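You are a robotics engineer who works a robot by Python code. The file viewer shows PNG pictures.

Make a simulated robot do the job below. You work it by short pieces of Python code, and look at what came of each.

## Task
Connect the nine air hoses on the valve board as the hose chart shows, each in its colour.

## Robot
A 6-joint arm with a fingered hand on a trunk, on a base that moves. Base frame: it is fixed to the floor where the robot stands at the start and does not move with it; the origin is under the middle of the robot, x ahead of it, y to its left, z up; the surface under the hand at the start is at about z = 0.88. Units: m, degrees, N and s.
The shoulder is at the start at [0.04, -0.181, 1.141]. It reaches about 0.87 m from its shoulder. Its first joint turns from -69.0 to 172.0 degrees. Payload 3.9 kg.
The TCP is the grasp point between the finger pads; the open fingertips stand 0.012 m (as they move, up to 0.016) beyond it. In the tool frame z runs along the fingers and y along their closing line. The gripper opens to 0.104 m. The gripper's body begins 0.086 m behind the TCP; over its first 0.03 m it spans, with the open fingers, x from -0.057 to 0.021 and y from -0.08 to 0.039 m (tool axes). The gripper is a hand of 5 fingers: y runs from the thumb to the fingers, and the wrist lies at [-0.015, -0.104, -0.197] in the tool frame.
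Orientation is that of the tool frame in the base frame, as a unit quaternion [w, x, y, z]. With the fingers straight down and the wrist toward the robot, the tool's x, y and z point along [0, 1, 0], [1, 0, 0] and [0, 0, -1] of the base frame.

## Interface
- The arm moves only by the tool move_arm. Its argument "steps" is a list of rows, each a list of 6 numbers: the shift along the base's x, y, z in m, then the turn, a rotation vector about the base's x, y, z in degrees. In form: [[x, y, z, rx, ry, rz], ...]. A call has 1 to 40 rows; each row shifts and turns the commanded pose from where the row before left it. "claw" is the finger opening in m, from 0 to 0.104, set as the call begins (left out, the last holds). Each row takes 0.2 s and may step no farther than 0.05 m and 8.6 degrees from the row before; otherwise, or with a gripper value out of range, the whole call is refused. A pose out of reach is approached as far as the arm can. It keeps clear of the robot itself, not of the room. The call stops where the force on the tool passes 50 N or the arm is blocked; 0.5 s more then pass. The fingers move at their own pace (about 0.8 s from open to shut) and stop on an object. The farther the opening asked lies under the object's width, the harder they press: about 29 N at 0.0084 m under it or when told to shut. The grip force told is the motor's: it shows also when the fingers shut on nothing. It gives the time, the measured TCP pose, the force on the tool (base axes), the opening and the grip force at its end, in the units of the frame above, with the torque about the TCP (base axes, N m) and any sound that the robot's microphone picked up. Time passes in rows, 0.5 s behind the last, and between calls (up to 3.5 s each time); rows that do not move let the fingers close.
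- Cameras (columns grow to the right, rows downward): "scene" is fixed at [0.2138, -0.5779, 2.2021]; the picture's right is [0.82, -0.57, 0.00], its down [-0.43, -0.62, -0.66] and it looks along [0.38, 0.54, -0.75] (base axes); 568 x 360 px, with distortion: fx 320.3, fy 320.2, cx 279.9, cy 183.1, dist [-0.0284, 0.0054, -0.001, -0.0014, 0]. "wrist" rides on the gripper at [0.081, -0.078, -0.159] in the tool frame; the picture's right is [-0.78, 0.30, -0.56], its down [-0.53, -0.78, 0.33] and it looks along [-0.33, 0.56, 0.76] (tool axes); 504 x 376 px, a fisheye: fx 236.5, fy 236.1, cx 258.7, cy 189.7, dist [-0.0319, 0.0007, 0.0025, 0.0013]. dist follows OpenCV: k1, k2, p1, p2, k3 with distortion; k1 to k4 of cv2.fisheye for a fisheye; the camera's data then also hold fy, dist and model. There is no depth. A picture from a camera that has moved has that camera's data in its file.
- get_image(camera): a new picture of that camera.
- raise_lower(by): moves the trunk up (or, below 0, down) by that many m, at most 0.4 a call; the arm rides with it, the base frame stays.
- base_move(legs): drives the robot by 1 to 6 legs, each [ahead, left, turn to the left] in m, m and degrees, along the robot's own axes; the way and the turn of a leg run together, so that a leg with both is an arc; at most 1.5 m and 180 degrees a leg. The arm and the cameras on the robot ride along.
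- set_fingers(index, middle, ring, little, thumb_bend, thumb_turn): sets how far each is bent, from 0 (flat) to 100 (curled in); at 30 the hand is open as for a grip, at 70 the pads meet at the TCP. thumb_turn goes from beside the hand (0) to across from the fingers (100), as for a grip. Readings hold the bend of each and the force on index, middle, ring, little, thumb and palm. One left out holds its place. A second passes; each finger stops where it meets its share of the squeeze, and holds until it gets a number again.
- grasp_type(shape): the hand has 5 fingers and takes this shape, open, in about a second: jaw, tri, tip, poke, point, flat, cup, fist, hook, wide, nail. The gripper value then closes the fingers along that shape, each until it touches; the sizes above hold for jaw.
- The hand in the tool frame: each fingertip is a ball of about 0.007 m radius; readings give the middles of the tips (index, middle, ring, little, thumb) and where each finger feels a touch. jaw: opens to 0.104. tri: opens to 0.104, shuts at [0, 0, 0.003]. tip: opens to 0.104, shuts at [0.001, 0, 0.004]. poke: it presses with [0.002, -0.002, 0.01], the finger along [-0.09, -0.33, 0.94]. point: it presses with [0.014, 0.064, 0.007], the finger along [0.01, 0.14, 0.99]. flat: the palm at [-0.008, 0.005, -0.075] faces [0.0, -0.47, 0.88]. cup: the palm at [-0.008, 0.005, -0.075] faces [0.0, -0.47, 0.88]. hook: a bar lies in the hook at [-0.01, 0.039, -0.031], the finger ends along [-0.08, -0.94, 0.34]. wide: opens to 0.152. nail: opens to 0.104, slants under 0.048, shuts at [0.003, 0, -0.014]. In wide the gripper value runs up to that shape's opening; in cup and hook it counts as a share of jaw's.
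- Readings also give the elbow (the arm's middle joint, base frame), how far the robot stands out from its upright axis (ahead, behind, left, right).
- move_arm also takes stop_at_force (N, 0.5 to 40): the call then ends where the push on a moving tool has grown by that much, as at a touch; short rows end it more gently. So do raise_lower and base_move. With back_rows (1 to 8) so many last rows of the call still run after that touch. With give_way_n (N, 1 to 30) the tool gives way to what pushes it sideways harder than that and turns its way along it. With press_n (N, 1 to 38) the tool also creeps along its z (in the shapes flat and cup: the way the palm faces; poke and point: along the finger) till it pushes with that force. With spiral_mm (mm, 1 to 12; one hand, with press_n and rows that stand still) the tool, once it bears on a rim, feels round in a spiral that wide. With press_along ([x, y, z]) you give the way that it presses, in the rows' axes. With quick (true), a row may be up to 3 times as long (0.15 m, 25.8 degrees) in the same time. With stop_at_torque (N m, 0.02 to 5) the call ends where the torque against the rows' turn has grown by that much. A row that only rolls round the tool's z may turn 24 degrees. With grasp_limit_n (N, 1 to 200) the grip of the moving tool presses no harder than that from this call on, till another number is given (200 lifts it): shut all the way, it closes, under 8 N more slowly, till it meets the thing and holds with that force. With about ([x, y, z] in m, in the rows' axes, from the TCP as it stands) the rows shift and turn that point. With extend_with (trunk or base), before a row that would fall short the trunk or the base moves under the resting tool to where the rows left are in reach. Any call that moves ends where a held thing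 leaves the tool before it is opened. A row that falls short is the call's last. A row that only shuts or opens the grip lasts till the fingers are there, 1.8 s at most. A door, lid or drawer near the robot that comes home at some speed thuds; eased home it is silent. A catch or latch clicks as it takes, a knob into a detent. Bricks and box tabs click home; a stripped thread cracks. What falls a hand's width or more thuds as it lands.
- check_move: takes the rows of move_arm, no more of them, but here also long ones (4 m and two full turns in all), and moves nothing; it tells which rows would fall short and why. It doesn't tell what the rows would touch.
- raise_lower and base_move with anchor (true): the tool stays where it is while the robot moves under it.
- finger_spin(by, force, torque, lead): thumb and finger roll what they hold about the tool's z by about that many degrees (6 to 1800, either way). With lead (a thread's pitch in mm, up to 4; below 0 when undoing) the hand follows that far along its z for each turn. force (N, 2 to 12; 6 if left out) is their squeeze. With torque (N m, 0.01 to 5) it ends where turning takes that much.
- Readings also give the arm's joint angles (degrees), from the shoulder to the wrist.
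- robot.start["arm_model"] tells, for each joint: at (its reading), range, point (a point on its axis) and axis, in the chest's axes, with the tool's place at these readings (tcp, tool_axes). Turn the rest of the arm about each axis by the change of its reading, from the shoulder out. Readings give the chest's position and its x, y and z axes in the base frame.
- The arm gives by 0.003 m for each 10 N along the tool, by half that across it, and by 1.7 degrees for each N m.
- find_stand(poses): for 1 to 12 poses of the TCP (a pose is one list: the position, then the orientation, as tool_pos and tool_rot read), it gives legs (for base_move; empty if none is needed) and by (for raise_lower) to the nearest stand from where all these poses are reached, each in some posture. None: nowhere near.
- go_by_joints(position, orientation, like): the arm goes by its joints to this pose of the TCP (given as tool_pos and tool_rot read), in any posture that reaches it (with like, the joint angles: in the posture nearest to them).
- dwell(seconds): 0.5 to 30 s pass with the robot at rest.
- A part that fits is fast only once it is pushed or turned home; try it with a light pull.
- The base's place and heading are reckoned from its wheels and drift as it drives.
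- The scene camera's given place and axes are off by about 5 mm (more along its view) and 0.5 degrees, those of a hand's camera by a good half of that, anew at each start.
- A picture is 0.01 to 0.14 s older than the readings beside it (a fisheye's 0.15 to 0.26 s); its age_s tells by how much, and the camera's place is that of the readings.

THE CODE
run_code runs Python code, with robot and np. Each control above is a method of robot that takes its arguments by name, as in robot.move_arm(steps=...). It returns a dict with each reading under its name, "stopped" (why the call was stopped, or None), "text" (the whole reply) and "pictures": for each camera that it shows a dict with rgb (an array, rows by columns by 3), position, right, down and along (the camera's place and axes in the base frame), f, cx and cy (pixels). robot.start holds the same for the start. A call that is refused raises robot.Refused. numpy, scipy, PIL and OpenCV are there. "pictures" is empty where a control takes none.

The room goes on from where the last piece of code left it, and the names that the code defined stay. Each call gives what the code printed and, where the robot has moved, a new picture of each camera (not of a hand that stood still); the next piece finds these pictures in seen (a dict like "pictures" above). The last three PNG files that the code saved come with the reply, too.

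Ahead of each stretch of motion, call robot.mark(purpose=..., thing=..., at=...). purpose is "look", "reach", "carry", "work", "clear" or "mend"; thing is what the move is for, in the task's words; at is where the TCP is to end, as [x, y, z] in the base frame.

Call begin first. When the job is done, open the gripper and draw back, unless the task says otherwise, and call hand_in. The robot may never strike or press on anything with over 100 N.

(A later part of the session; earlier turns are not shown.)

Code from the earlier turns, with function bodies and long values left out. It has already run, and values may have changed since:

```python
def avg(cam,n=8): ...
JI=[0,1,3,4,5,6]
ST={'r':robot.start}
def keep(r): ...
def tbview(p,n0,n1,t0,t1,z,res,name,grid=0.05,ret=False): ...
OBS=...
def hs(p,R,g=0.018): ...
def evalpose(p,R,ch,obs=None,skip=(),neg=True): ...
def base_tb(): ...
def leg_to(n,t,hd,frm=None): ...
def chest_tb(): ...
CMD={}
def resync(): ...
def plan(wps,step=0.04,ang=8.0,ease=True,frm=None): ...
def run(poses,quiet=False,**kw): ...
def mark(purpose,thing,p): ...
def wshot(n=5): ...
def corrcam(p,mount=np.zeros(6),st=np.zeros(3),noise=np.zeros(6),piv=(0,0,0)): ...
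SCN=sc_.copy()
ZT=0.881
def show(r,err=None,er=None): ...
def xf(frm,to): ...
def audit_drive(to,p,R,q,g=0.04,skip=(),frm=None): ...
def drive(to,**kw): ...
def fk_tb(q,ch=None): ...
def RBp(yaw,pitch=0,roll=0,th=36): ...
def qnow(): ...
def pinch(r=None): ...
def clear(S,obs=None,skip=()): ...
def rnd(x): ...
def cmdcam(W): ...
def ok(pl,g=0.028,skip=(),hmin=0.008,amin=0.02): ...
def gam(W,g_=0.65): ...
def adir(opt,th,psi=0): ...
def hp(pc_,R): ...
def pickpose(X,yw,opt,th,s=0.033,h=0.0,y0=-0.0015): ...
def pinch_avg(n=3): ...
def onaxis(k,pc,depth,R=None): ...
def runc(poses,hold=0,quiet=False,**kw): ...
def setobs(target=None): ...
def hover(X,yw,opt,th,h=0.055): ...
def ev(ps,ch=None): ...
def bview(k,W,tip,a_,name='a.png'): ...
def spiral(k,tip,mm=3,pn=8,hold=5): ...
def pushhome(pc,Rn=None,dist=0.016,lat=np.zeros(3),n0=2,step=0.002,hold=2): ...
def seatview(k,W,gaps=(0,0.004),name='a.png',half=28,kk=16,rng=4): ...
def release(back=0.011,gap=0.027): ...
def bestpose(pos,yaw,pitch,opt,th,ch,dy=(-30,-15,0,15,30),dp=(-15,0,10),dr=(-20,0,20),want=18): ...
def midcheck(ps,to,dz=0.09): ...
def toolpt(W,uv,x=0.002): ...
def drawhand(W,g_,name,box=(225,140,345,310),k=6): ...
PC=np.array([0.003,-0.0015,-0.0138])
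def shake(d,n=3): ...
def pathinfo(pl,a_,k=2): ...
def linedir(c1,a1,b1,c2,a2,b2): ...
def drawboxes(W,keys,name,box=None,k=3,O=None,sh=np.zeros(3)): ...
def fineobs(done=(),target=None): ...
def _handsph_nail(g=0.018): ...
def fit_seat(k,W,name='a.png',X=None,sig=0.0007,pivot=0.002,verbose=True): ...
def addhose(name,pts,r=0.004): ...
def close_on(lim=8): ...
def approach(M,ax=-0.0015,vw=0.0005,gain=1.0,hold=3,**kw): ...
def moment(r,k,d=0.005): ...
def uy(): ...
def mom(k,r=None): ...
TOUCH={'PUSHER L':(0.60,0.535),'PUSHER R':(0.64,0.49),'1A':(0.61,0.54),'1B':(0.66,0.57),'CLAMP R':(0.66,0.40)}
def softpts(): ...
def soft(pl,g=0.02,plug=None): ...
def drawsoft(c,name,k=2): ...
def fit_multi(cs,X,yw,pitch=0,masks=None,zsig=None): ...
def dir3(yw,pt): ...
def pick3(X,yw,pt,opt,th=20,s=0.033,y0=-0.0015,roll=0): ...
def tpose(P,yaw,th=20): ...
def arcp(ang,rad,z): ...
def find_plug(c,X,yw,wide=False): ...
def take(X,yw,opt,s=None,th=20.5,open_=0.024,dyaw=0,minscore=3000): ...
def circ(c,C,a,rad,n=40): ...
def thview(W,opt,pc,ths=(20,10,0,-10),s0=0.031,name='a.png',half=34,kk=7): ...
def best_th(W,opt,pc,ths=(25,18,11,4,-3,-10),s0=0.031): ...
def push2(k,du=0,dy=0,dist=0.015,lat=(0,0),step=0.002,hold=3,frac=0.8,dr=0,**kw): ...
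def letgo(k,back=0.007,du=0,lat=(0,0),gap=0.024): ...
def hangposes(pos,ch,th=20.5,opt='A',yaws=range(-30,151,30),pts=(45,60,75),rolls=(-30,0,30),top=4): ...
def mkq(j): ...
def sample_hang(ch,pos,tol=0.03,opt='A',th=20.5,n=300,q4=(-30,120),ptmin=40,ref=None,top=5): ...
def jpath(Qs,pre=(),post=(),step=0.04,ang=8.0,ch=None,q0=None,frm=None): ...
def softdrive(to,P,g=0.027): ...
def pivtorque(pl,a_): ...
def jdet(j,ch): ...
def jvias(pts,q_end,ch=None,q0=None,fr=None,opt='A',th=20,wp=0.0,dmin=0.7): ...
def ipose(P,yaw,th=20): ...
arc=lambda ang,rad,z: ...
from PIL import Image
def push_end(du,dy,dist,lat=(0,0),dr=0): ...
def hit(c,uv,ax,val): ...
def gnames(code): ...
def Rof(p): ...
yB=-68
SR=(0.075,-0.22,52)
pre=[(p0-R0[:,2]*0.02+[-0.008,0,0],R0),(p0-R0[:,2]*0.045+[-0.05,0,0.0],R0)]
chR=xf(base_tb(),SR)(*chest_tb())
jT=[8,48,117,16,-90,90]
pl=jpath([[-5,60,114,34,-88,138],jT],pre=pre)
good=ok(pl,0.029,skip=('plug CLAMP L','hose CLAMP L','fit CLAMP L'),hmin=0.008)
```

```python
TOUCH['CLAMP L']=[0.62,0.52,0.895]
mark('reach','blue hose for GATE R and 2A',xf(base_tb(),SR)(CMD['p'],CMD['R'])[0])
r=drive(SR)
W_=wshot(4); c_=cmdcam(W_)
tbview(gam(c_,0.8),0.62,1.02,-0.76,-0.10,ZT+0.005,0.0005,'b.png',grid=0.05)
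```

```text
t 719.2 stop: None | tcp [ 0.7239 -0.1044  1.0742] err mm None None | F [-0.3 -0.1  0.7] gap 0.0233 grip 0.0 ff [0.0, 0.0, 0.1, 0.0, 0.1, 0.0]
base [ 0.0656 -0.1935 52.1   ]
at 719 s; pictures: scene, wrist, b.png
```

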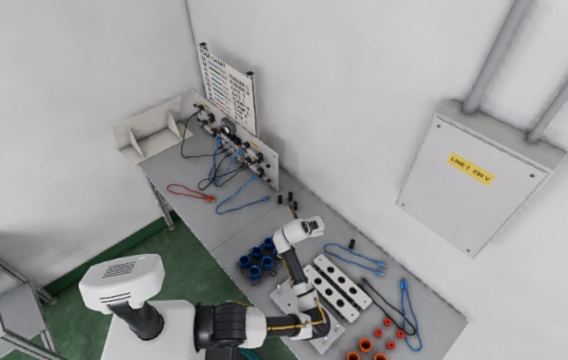

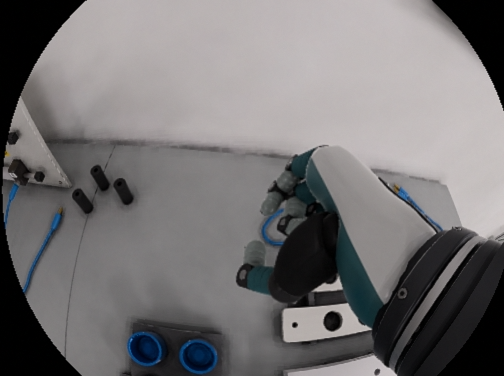

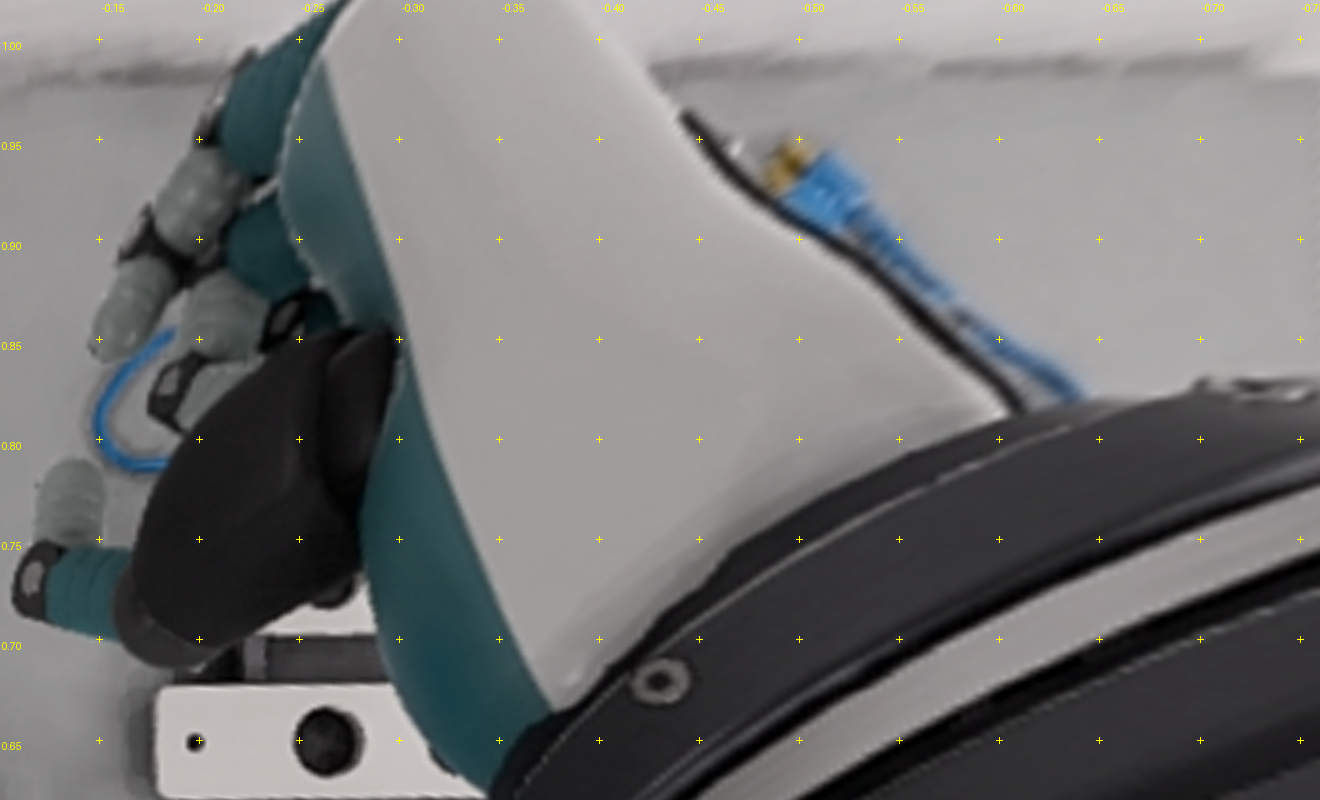

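```python
XB=np.array([0.882,-0.405,ZT+0.007])
Hv=hover(XB,yB,'B',26,h=0.05); ev([Hv,pickpose(XB,yB,'B',26,s=0.031)])
pl=jpath([(Hv[0]+[-0.01,0.01,0.04],Hv[1])],post=[Hv])
if ok(pl,0.024,hmin=0.015):
    mark('reach','blue hose plug for GATE R',pickpose(XB,yB,'B',26,s=0.031)[0])
    r=run(pl,hold=1)
    W_=wshot(4); c_=cmdcam(W_); X,yw,sc=find_plug(c_,XB,yB,wide=True)
    tbview(gam(c_,0.7),0.74,0.98,-0.52,-0.14,ZT+0.006,0.0003,'b.png',grid=0.02)
```

```text
40 ([-2, 63, 61, 32, -42, 14], (0.114, 'plate', 4)) (0.049, 'table', 0)
34 ([5, 54, 54, 23, -40, 12], (0.068, 'plate', 4)) (-0.001, 'table', 0)
rows 13 ikerr 0.000 jump 15 margin (28, 0, [6, 51, 115, 18, -87, 88]) arm (0.077, 'plate', 2, 0) hand (0.047, 'bars', 5, 7) end [-2, 63, 61, 32, -42, 14]
t 722.9 stop: None | tcp [ 0.8933 -0.4302  0.9263] err mm [-0.7  0.4  0.9] [-0.3  0.1 -0.1] | F [0.6 0.3 0.7] gap 0.0233 grip 0.1 ff [0.0, 0.1, 0.0, 0.1, 0.1, 0.1]
plug [ 0.8838 -0.4041  0.888 ] yaw -67.0 score 5030
at 723 s; pictures: scene, wrist, b.png
```

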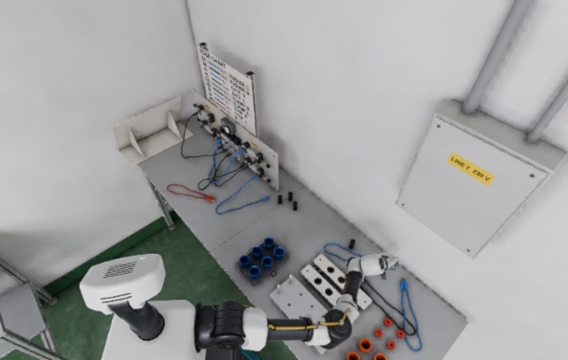

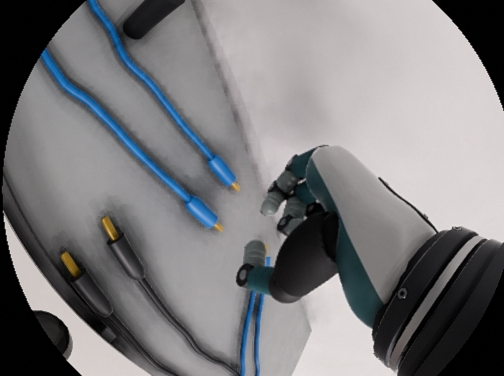

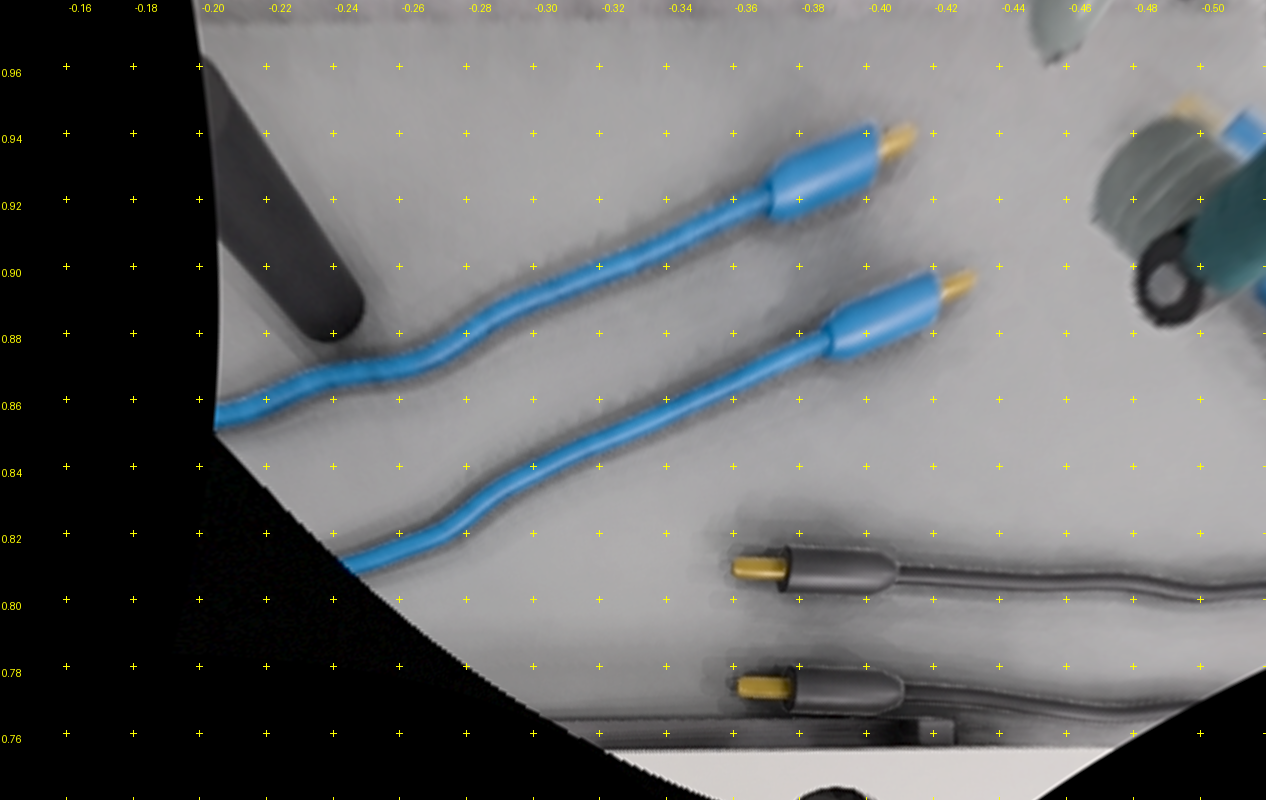

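```python
r=take(X,yw,'B',s=0.032,th=28,minscore=1500)
```

```text
rows 5 ikerr 0.000 jump 3 margin (54, 4, [4, 54, 56, 21, -40, 12]) arm (0.069, 'plate', 4, 4) hand (0.043, 'bars', 6, 4) end [4, 54, 56, 21, -40, 12]
t 724.6 stop: None | tcp [ 0.8866 -0.4076  0.8795] err mm [-0.3  0.3 -0.2] [ 0.4 -0.2 -0.2] | F [0.5 0.1 0.3] gap 0.0233 grip 0.1 ff [0.0, 0.0, 0.0, 0.0, 0.0, 0.0]
    {'mean force': [-0.15, -0.3, 0.07]}
plug [ 0.8833 -0.4013  0.888 ] yaw -67.5 score 3878
t 726.0 stop: None | tcp [ 0.888  -0.4082  0.8776] err mm None None | F [-0.8 -0.8  3.6] gap 0.0231 grip 0.0 ff [2.5, 0.0, 0.1, 0.0, 0.9, 0.1]
    {'mean force': [-0.13, -0.32, 1.4], 'touch': [[0.006, 0.0153, -0.0065], None, None, None, [0.0081, -0.0143, -0.0085]]}
pinch z 0.8899
t 727.3 stop: None | tcp [ 0.8871 -0.408   0.8751] err mm [-0.9  0.2 -2.5] [ 0.   0.2 -0.1] | F [0.  0.1 2.2] gap 0.0112 grip 7.9 ff [6.6, 0.1, 0.1, 0.1, 4.7, 0.0]
    {'mean force': [1.16, 0.34, 3.54], 'touch': [[0.004, 0.0071, -0.0124], None, None, None, [0.0047, -0.0077, -0.014]]}
at 727 s; pictures: scene, wrist, b.png
```

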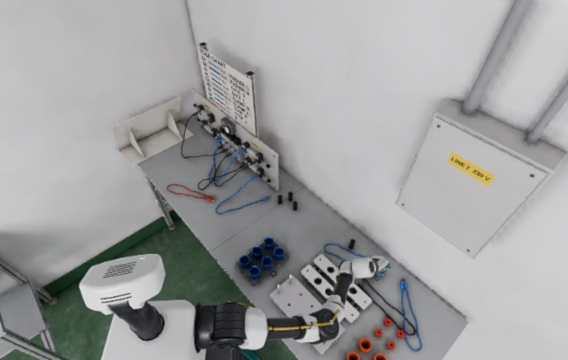

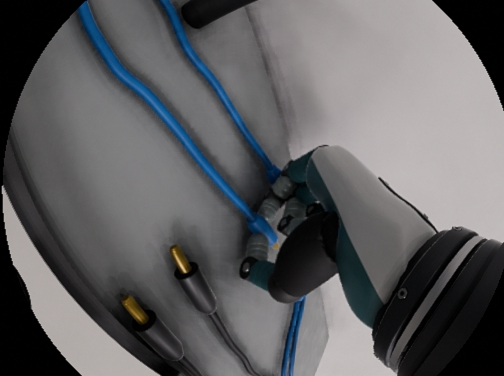

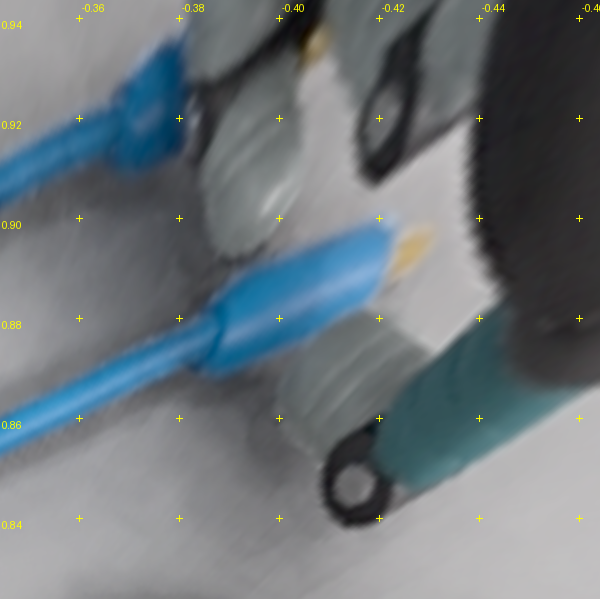

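```python
aB=adir('B',28)
OBS['sp4']=(np.array([0.888,-0.238,0.907]),)+OBS['sp4'][1:]
sample_hang(chest_tb(),[0.79,-0.30,1.56],opt='B',th=28,n=40,ref=qnow()[JI],top=3)
SL=(-0.10,0.78,50); chL=xf(base_tb(),SL)(*chest_tb())
for P,yv,pt in (([0.64,0.66,1.47],-50,55),([0.56,0.70,1.36],-55,50),([0.50,0.74,1.25],-55,45),([0.48,0.81,1.13],-40,35),([0.50,0.87,1.01],-20,20),([0.56,0.88,0.92],0,0),([0.56,0.88,0.888],0,0)):
    b_=bestpose(P,yv,pt,'B',28,chL); e=evalpose(*b_[3],chL,skip=('table',)); print(P,b_[1:3],e and e[0][JI].round().astype(int).tolist(), rnd(clear(hs(*b_[3],0.01),skip=('table',))))
```

```text
(np.float64(0.48), [27, 88, 106, -10, -71, -1], [0.79, -0.3, 1.56], 55)
   (np.float64(0.56), [40, 71, 104, -19, -66, -18], [0.79, -0.299, 1.56], 55)
   (np.float64(15.0), [96, 71, 31, 122, -100, 151], [0.814, -0.3, 1.561], 40)
[0.64, 0.66, 1.47] (25, (-50, 55, 0)) [57, 51, 100, -13, -89, -58] (0.198, 'chart', 1)
[0.56, 0.7, 1.36] (17, (-55, 60, 0)) [30, 47, 119, -29, -97, -45] (0.226, 'cardface', 20)
[0.5, 0.74, 1.25] (18, (-55, 55, 0)) [18, 27, 125, -47, -94, -43] (0.144, 'cardface', 20)
[0.48, 0.81, 1.13] (16, (-40, 35, 0)) [8, 16, 128, -34, -87, -33] (0.102, 'cardface', 3)
[0.5, 0.87, 1.01] (24, (-20, 20, 0)) [-1, 24, 119, -7, -68, -25] (0.066, 'cardrib', 2)
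[0.56, 0.88, 0.92] (44, (0, 0, 0)) [6, 39, 95, 44, -55, -47] (0.05, 'cardfoot', 1)
[0.56, 0.88, 0.888] (41, (0, 0, 0)) [7, 36, 91, 43, -52, -51] (0.03, 'cardfoot', 2)
at 727 s; pictures: none, as the robot has not moved
```

```python
mark('carry','blue hose to GATE R',[0.80,0.81,1.04])
pl=plan([(CMD['p']+[-0.002,0,0.025],CMD['R'])],step=0.01,ease=False)
r=run(pl); print(r['touch'])
jH=[33,80,105,-14,-69,-9]
wv=[hp([0.855,-0.38,0.98],RBp(-66,15,0,28)),hp([0.81,-0.33,1.12],RBp(-64,40,0,28)),hp([0.79,-0.30,1.32],RBp(-62,55,0,28))]
ev(wv)
pl=jpath(wv+[jH]); print(ok(pl,0.01)); pathinfo(pl,aB,3)
```

```text
t 728.4 stop: None | tcp [ 0.8854 -0.4087  0.9006] err mm [ 0.3 -0.7  0.5] [-0.1 -0.1  0.2] | F [-0.8 -0.3  0. ] gap 0.0093 grip 3.9 ff [2.4, 0.0, 0.1, 0.1, 2.3, 0.0]
    {'touch': [[0.0036, 0.0058, -0.0124], None, None, None, [0.0047, -0.0079, -0.0123]]}
[[0.0036, 0.0058, -0.0124], None, None, None, [0.0047, -0.0079, -0.0123]]
53 ([-13, 66, 81, 10, -58, 31], (0.1, 'plate', 7)) (0.074, 'bars', 5)
28 ([-10, 69, 102, -6, -86, 19], (0.149, 'plate', 7)) (0.117, 'plate', 20)
19 ([22, 60, 107, -20, -96, -25], (0.139, 'plate', 2)) (0.09, 'cab', 1)
rows 19 ikerr 0.000 jump 9 margin (19, 11, [21, 60, 107, -20, -96, -24]) arm (0.098, 'plate', 7, 1) hand (0.044, 'table', 0, 0) end [33, 79, 105, -14, -69, -10]
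NOT OK ["would fall short: row 17 (row 17: the arm can't take that pose from this posture; short by 0.028 m and 5.0 degrees; the last pose is in reach with the trunk moved by -0.05 m; with extend_with the robot looks for a place from which the rows are in reach)"]
False
[ 0.872 -0.404  0.931] yaw -68 pitch 4 | [ 0.844 -0.354  1.026] yaw -64 pitch 23 | [ 0.809 -0.329  1.128] yaw -64 pitch 42 | [ 0.798 -0.307  1.239] yaw -58 pitch 54 | [ 0.794 -0.301  1.353] yaw -67 pitch 55 | [ 0.803 -0.306  1.466] yaw -83 pitch 56 | [ 0.795 -0.307  1.557] yaw -93 pitch 55 | [ 0.795 -0.307  1.557] yaw -93 pitch 55 |
at 728 s; pictures: scene, wrist
```

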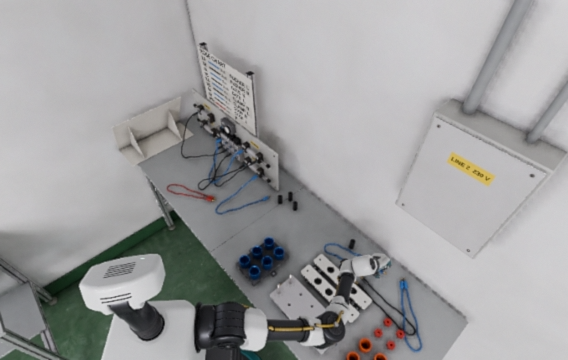

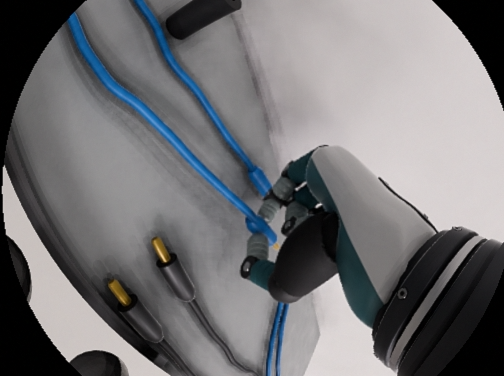

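```python
W_=wshot(4); o=thview(W_,'B',pinch(),ths=(28,14,0,-15),s0=0.031)
```

```text
th 28 psi 1.8 off [-0.  -0.2] s 34.6 score 3349 tip [-26.4  -0.2   3.9]
  th 14 psi -7.7 off [-0.3 -0.2] s 30.6 score 3002 tip [-25.2  -5.3  -4.8]
  th 0 psi -17.5 off [-0.4 -0.2] s 29.6 score 2881 tip [-24.  -10.1 -12. ]
  th -15 psi -0.5 off [0.2 0.8] s 36.5 score 2361 tip [-31.1  -0.6 -22. ]
at 728 s; pictures: a.png
```

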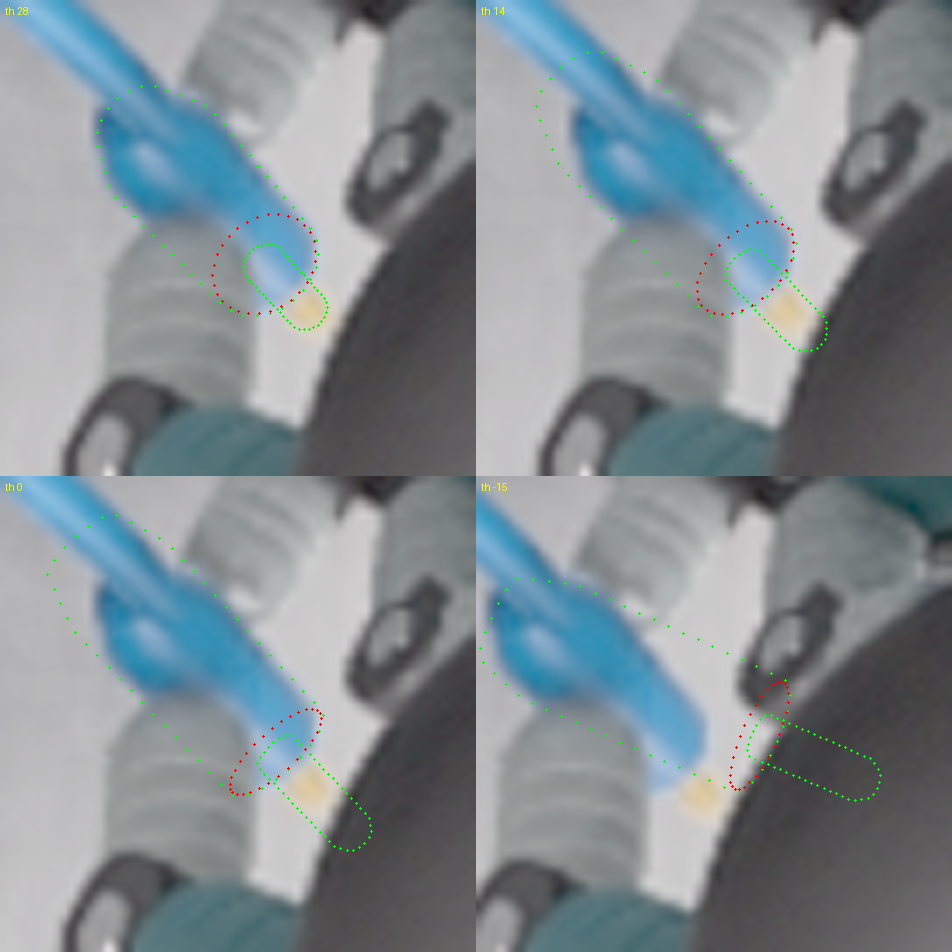

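```python
for jH in ([40,71,104,-19,-66,-18],[45,66,101,-20,-70,-30],[52,62,98,-18,-74,-42]):
    pl=jpath(wv+[jH]); g_=ok(pl,0.01); print(g_); pathinfo(pl[-1:],aB,3)
```

```text
rows 19 ikerr 0.000 jump 10 margin (19, 11, [21, 60, 107, -20, -96, -25]) arm (0.098, 'plate', 7, 1) hand (0.044, 'table', 0, 0) end [40, 71, 104, -19, -66, -18]
True
[ 0.794 -0.302  1.56 ] yaw -96 pitch 55 | [ 0.794 -0.302  1.56 ] yaw -96 pitch 55 | 
rows 19 ikerr 0.000 jump 10 margin (19, 11, [20, 60, 107, -20, -96, -24]) arm (0.098, 'plate', 7, 1) hand (0.043, 'table', 0, 0) end [45, 66, 101, -20, -70, -30]
True
[ 0.803 -0.323  1.547] yaw -93 pitch 59 | [ 0.803 -0.323  1.547] yaw -93 pitch 59 | 
rows 19 ikerr 0.000 jump 9 margin (19, 11, [20, 60, 107, -20, -96, -23]) arm (0.098, 'plate', 7, 1) hand (0.043, 'table', 0, 0) end [52, 62, 98, -18, -74, -42]
True
[ 0.811 -0.341  1.543] yaw -84 pitch 60 | [ 0.811 -0.341  1.543] yaw -84 pitch 60 |
at 728 s; pictures: scene, wrist
```

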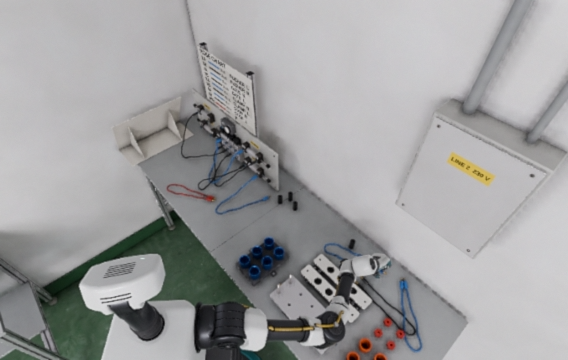

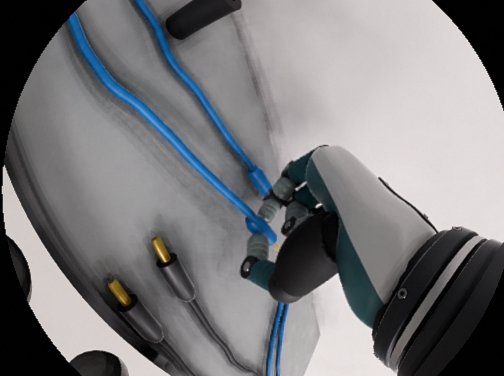

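```python
jH=[47,66,99,-18,-71,-34]
wv=[hp([0.855,-0.38,0.98],RBp(-66,15,0,28)),hp([0.81,-0.33,1.12],RBp(-64,40,0,28)),hp([0.815,-0.32,1.34],RBp(-66,55,0,28))]
plA=jpath(wv+[jH],step=0.02,ang=4)
# coarse at first, fine at the top
z_=np.array([(p+R@PC)[2] for p,R in plA]); i0=int(np.argmax(z_>1.37))
pl=plA[:2]+plA[3:i0:2]+plA[i0:]
if ok(pl,0.01):
    r=run(pl,claw=0,grasp_limit_n=18,hold=2); print(r['touch'])
    W_=wshot(3); S=avg('scene',3)
    Image.fromarray(np.clip(S['rgb'],0,255).astype(np.uint8)).crop((280,120,500,360)).resize((880,960),Image.LANCZOS).save('b.png')
```

```text
rows 24 ikerr 0.000 jump 10 margin (23, 12, [28, 57, 98, -23, -92, -29]) arm (0.093, 'plate', 4, 0) hand (0.034, 'table', 0, 0) end [47, 66, 99, -18, -71, -34]
t 734.5 stop: None | tcp [ 0.8199 -0.3461  1.5518] err mm [0.2 0.9 1.6] [-0.1 -0.1  0.4] | F [ 0.3  0.7 -0.1] gap 0.0069 grip 8.2 ff [6.1, 0.0, 0.1, 0.1, 6.1, 0.1]
    {'mean force': [0.1, 0.09, -0.19], 'touch': [[0.0028, 0.006, -0.011], None, None, None, [0.003, -0.0069, -0.012]]}
[[0.0028, 0.006, -0.011], None, None, None, [0.003, -0.0069, -0.012]]
at 737 s; pictures: scene, wrist, b.png
```

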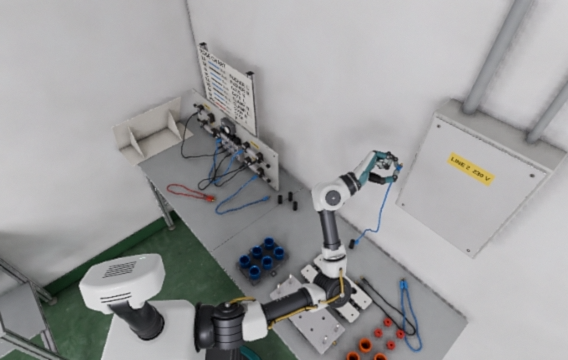

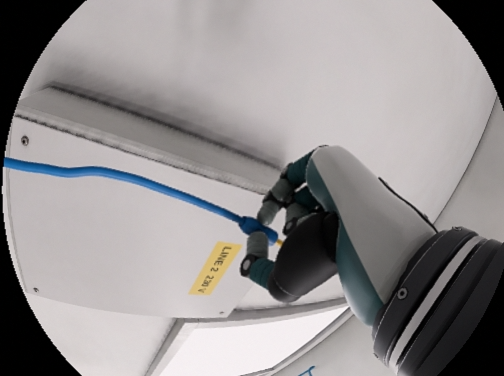

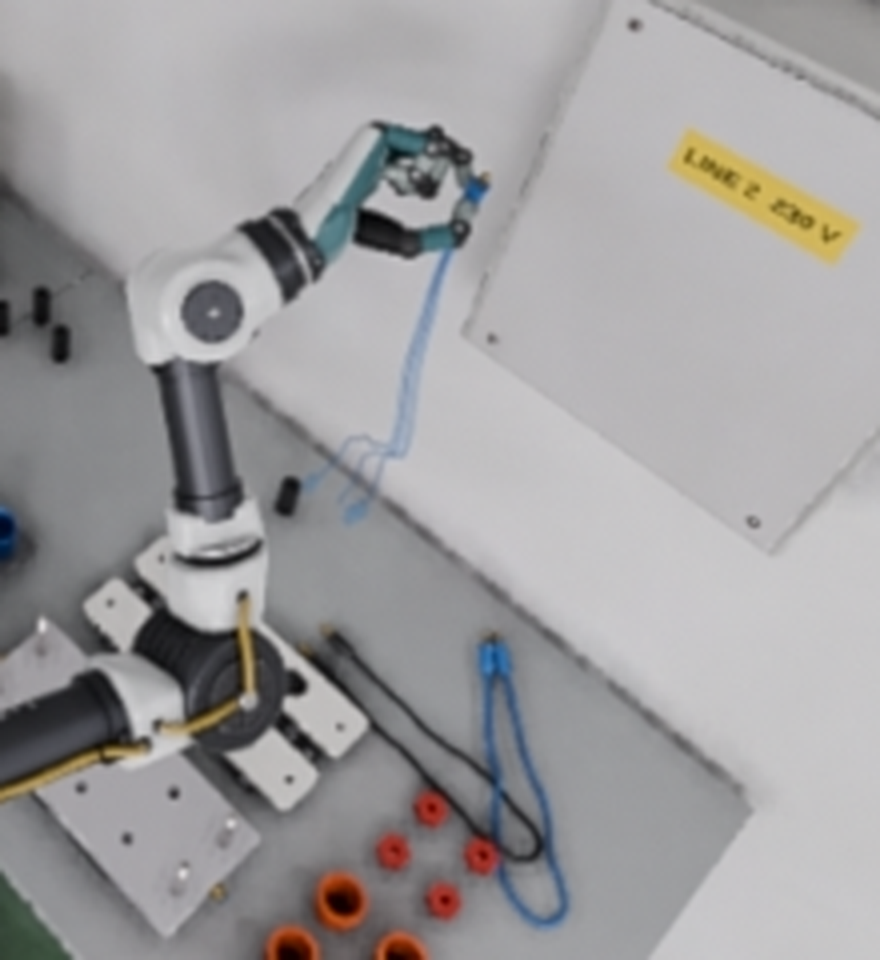

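```python
def drive2(tos,**kw):
    b=base_tb(); legs=[]
    for to in tos: legs.append(leg_to(*to,frm=b)); b=np.array(to,float)
    r=keep(robot.base_move(legs=legs,**kw)); resync(); show(r); print('base',base_tb().round(4)); return r
SL=(-0.10,0.80,50); mid=(-0.10,0.15,50)
audit_drive(mid,CMD['p'],CMD['R'],qnow(),g=0.01)
E=xf(base_tb(),SL)(CMD['p'],CMD['R']); print((E[0]+E[1]@PC).round(3))
r=drive2([mid,SL]); print(r['touch'])
S=avg('scene',1)
Image.fromarray(np.clip(S['rgb'],0,255).astype(np.uint8)).crop((90,20,310,240)).resize((880,880),Image.LANCZOS).save('b.png')
```

```text
drive [ 0.163  0.345 -2.1  ] arm (0.2144529461322623, 'plate', 2, np.float64(0.07)) hand (0.06597359846270451, 'cab', 1, np.float64(0.0)) max n 0.066
[0.64  0.63  1.546]
t 746.7 stop: None | tcp [0.6473 0.6239 1.5516] err mm None None | F [-0.3  0.7 -1.1] gap 0.0065 grip 7.9 ff [6.8, 0.0, 0.0, 0.0, 7.3, 0.0]
    {'touch': [[0.0027, 0.0044, -0.0108], None, None, None, [0.004, -0.0064, -0.0091]]}
base [-0.1033  0.7977 50.8   ]
[[0.0027, 0.0044, -0.0108], None, None, None, [0.004, -0.0064, -0.0091]]
at 747 s; pictures: scene, wrist, b.png
```

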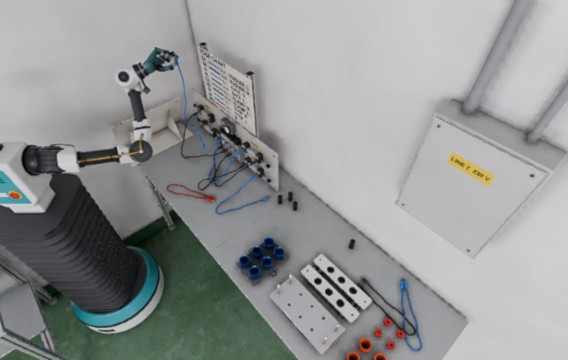

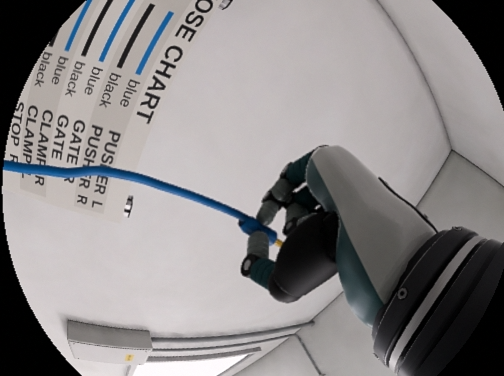

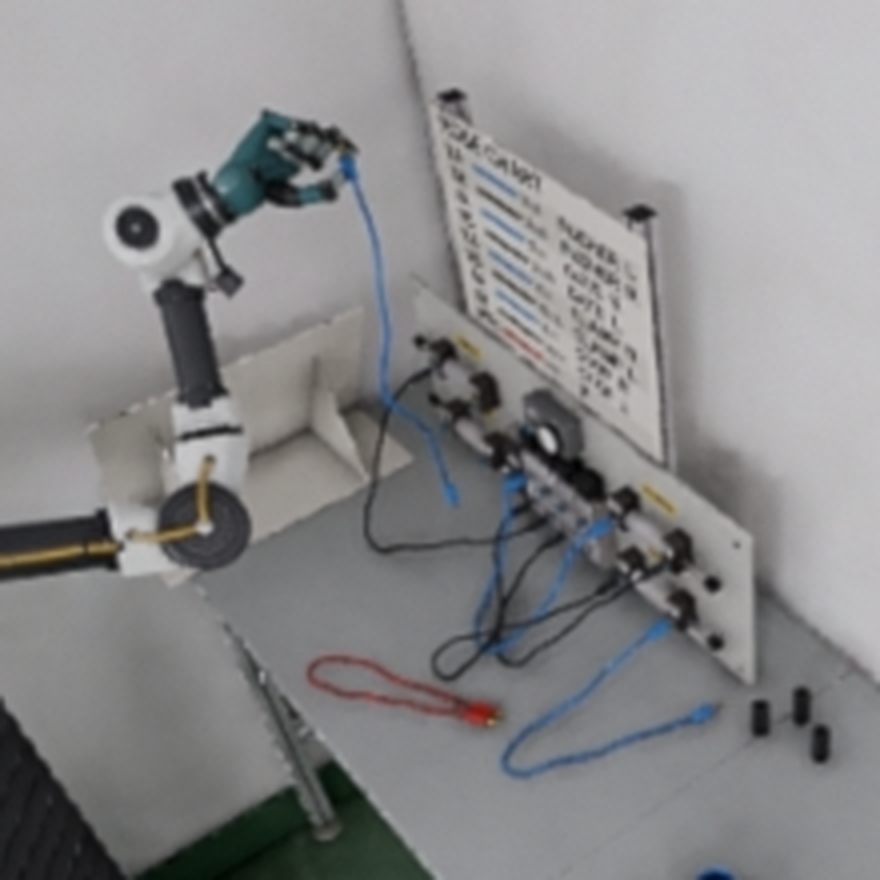

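```python
S=avg('scene',4); sc_=corrcam(S,SCN)
for z_ in (0.95,1.0,1.05): print(hit(sc_,(203.3,146),2,z_).round(3))
tbview(gam(sc_,0.9),0.36,0.9,0.15,1.1,ZT+0.005,0.0008,'b.png',grid=0.05)
Image.fromarray(np.clip(S['rgb'],0,255).astype(np.uint8)).crop((90,20,310,240)).resize((880,880),Image.LANCZOS).save('a.png')
print((CMD['p']+CMD['R']@PC).round(3))
```

```text
[0.722 0.745 0.95 ]
[0.699 0.692 1.   ]
[0.676 0.638 1.05 ]
[0.639 0.634 1.547]
at 749 s; pictures: b.png, a.png
```

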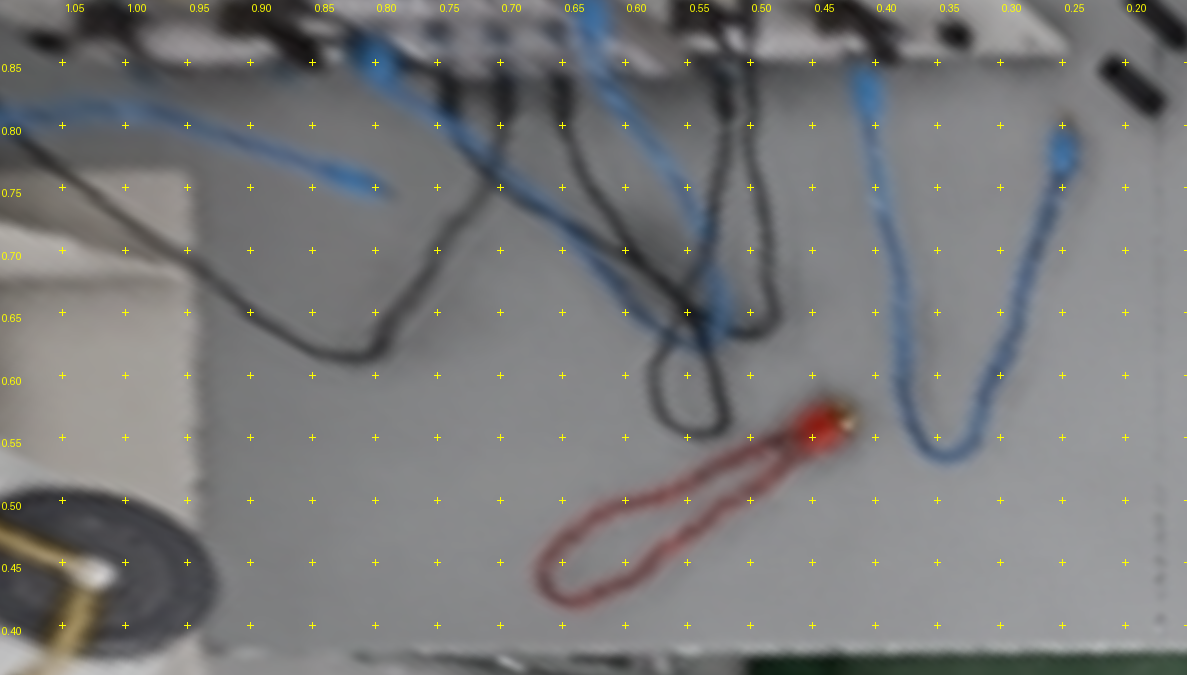

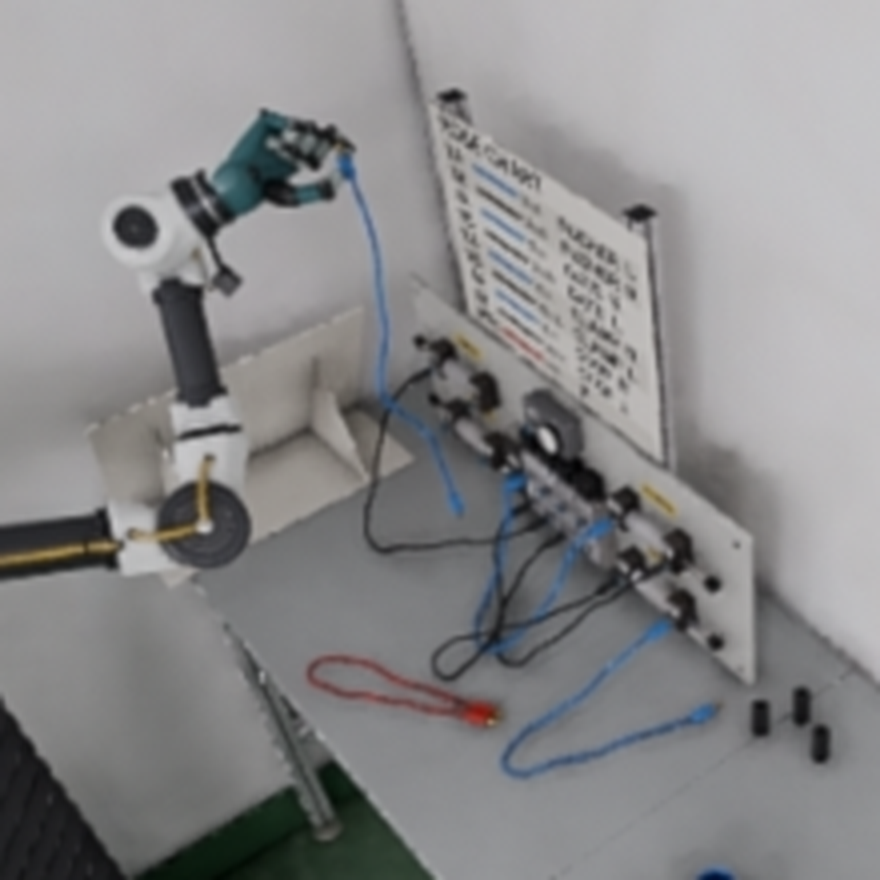

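```python
chL=chest_tb(); wv=[]
for P,yv,pt in (([0.64,0.655,1.45],-70,58),([0.56,0.665,1.385],-65,58),([0.49,0.695,1.31],-62,56),([0.465,0.75,1.19],-52,46),([0.475,0.82,1.06],-30,26),([0.52,0.86,0.955],-8,7),([0.555,0.86,0.915],0,0)):
    b_=bestpose(P,yv,pt,'B',28,chL,want=14); e=evalpose(*b_[3],chL,skip=('table',)); print(P,b_[1:3],e and e[0][JI].round().astype(int).tolist(), rnd(clear(hs(*b_[3],0.01),skip=('table',)))); wv.append(b_[3])
pl=jpath(wv,step=0.03,ang=7); print(ok(pl,0.01,skip=('table',))); pathinfo(pl,aB,3); soft(pl,0.01)
```

```text
[0.64, 0.655, 1.45] (27, (-70, 58, 0)) [57, 45, 87, -38, -87, -53] (0.186, 'chart', 2)
[0.56, 0.665, 1.385] (12, (-80, 58, 0)) [43, 44, 101, -47, -102, -48] (0.226, 'cardface', 20)
[0.49, 0.695, 1.31] (8, (-62, 66, 0)) [10, 52, 130, -39, -107, -36] (0.191, 'cardface', 20)
[0.465, 0.75, 1.19] (10, (-52, 46, 0)) [5, 29, 134, -41, -99, -31] (0.14, 'cardface', 20)
[0.475, 0.82, 1.06] (12, (-30, 26, 0)) [-11, 35, 131, -15, -78, -10] (0.108, 'cardface', 15)
[0.52, 0.86, 0.955] (31, (-8, 7, 0)) [-12, 49, 113, 24, -49, -18] (0.065, 'cardrib', 3)
[0.555, 0.86, 0.915] (45, (0, 0, 0)) [-3, 48, 99, 49, -47, -43] (0.063, 'cardfoot', 2)
rows 30 ikerr 0.000 jump 14 margin (8, 11, [10, 52, 130, -39, -107, -36]) arm (0.128, 'cardface', 7, 17) hand (0.063, 'cardfoot', 2, 29) end [-3, 48, 99, 49, -47, -43]
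True
[0.647 0.626 1.535] yaw -89 pitch 60 | [0.653 0.654 1.462] yaw -70 pitch 59 | [0.588 0.657 1.412] yaw -77 pitch 57 | [0.53  0.678 1.349] yaw -76 pitch 62 | [0.485 0.705 1.283] yaw -59 pitch 62 | [0.469 0.739 1.207] yaw -53 pitch 49 | [0.476 0.778 1.134] yaw -43 pitch 39 | [0.475 0.818 1.061] yaw -30 pitch 26 | [0.501 0.868 1.012] yaw -13 pitch 17 | [0.522 0.854 0.933] yaw -7 pitch 3 | [0.555 0.86  0.915] yaw 0 pitch -0 | 
soft {}
at 749 s; pictures: scene, wrist
```

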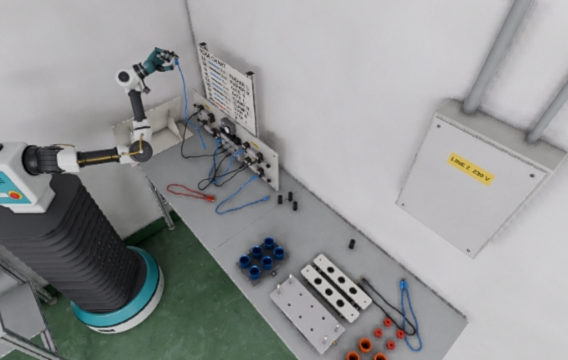

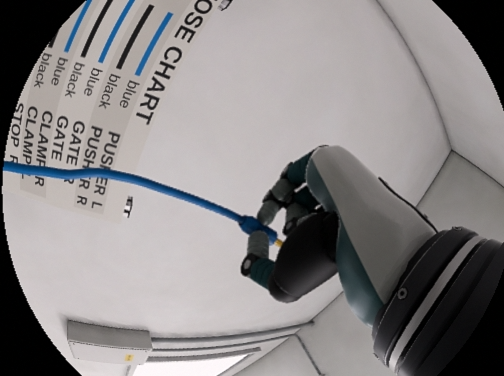

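```python
r=run(pl[:13]); print(r['touch']); rest=pl[13:]
S=avg('scene',2); sc_=corrcam(S,SCN)
tbview(gam(sc_,0.9),0.36,0.9,0.35,1.1,ZT+0.005,0.0008,'b.png',grid=0.05)
```

```text
t 752.7 stop: None | tcp [0.4904 0.6915 1.286 ] err mm [-2.5 -2.  -0.1] [ 0.  -0.1 -0.1] | F [ 0.4 -0.2 -0.2] gap 0.0056 grip 7.7 ff [6.9, 0.0, 0.0, 0.0, 7.1, 0.1]
    {'touch': [[0.0023, 0.0047, -0.0117], None, None, None, [0.0039, -0.0083, -0.0093]]}
[[0.0023, 0.0047, -0.0117], None, None, None, [0.0039, -0.0083, -0.0093]]
at 754 s; pictures: scene, wrist, b.png
```

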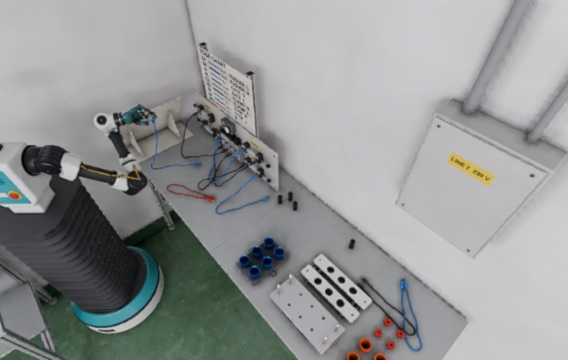

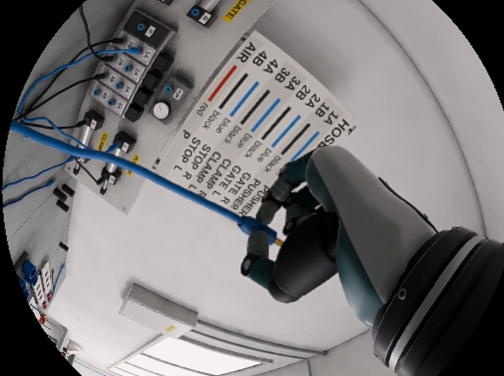

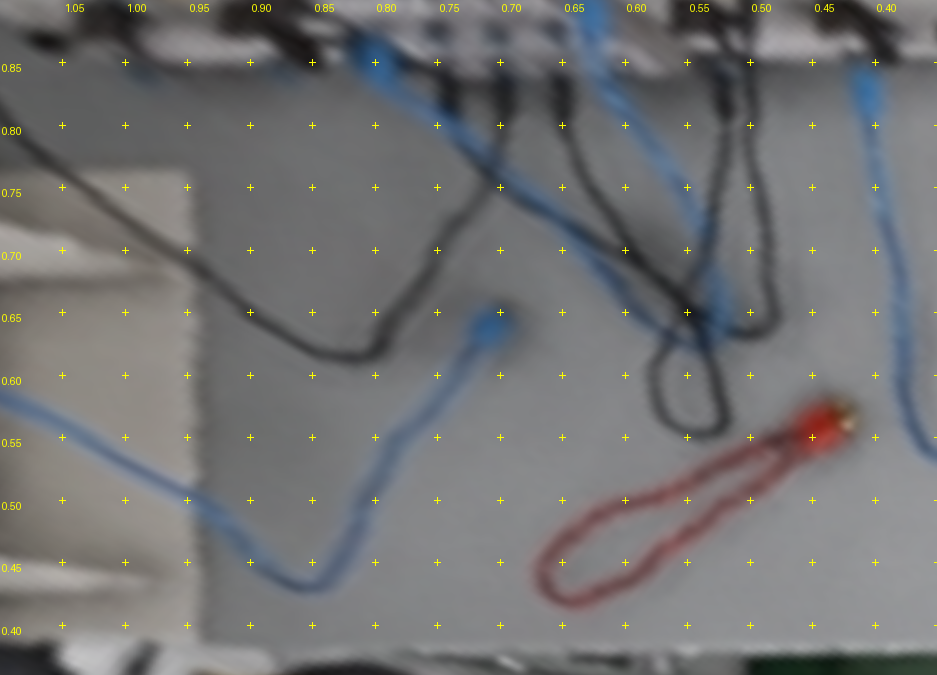

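```python
wv=[]
for P,yv,pt in (([0.49,0.76,1.19],-52,46),([0.51,0.83,1.06],-30,26),([0.55,0.865,0.955],-8,7),([0.562,0.868,0.915],0,0)):
    b_=bestpose(P,yv,pt,'B',28,chL,want=14); wv.append(b_[3]); print(b_[1:3])
pl=jpath(wv,step=0.035,ang=7.5)
if ok(pl,0.01,skip=('table',)):
    r=run(pl,hold=1); print(r['touch'])
    W_=wshot(4); o=thview(W_,'B',pinch(),ths=(28,20,12,4),s0=0.032)
    S=avg('scene',2); sc_=corrcam(S,SCN)
    tbview(gam(sc_,0.9),0.36,0.9,0.35,1.1,ZT+0.005,0.0008,'b.png',grid=0.05)
```

```text
(15, (-52, 46, 0))
(19, (-30, 26, 0))
(37, (-8, 7, 0))
(47, (0, 0, 0))
rows 15 ikerr 0.000 jump 12 margin (11, 0, [10, 42, 130, -41, -104, -36]) arm (0.108, 'cardface', 7, 5) hand (0.057, 'cardfoot', 1, 14) end [1, 45, 96, 49, -50, -46]
t 756.8 stop: stopped in row 13: the held thing left the tool; the commanded pose is now the measured one | tcp [0.5505 0.8708 0.9881] err mm [-20.7   1.3  83.9] [ -0.6 -14.3 -12. ] | F [ 0.6 -0.5  0.6] gap 0.0003 grip 18.0 ff [0.0, 0.0, 0.0, 0.1, 0.1, 0.0]
Traceback (most recent call last):
  File "code371", line 7, in <module>
    r=run(pl,hold=1); print(r['touch'])
                            ~^^^^^^^^^
KeyError: 'touch'
at 757 s; pictures: scene, wrist
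```

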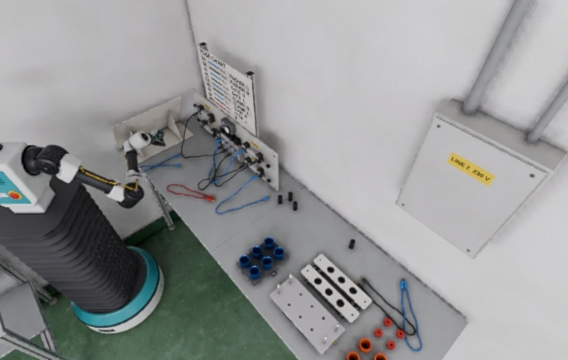

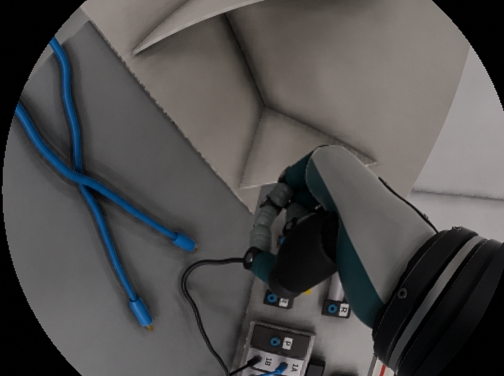

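```python
W_=wshot(4); c_=cmdcam(W_)
tbview(gam(c_,0.7),0.30,0.74,0.55,1.0,ZT+0.005,0.0005,'a.png',grid=0.04)
S=avg('scene',4); sc_=corrcam(S,SCN)
Image.fromarray(np.clip(S['rgb'],0,255).astype(np.uint8)).crop((100,90,260,240)).resize((960,900),Image.LANCZOS).save('b.png')
```

```text
at 757 s; pictures: a.png, b.png
```

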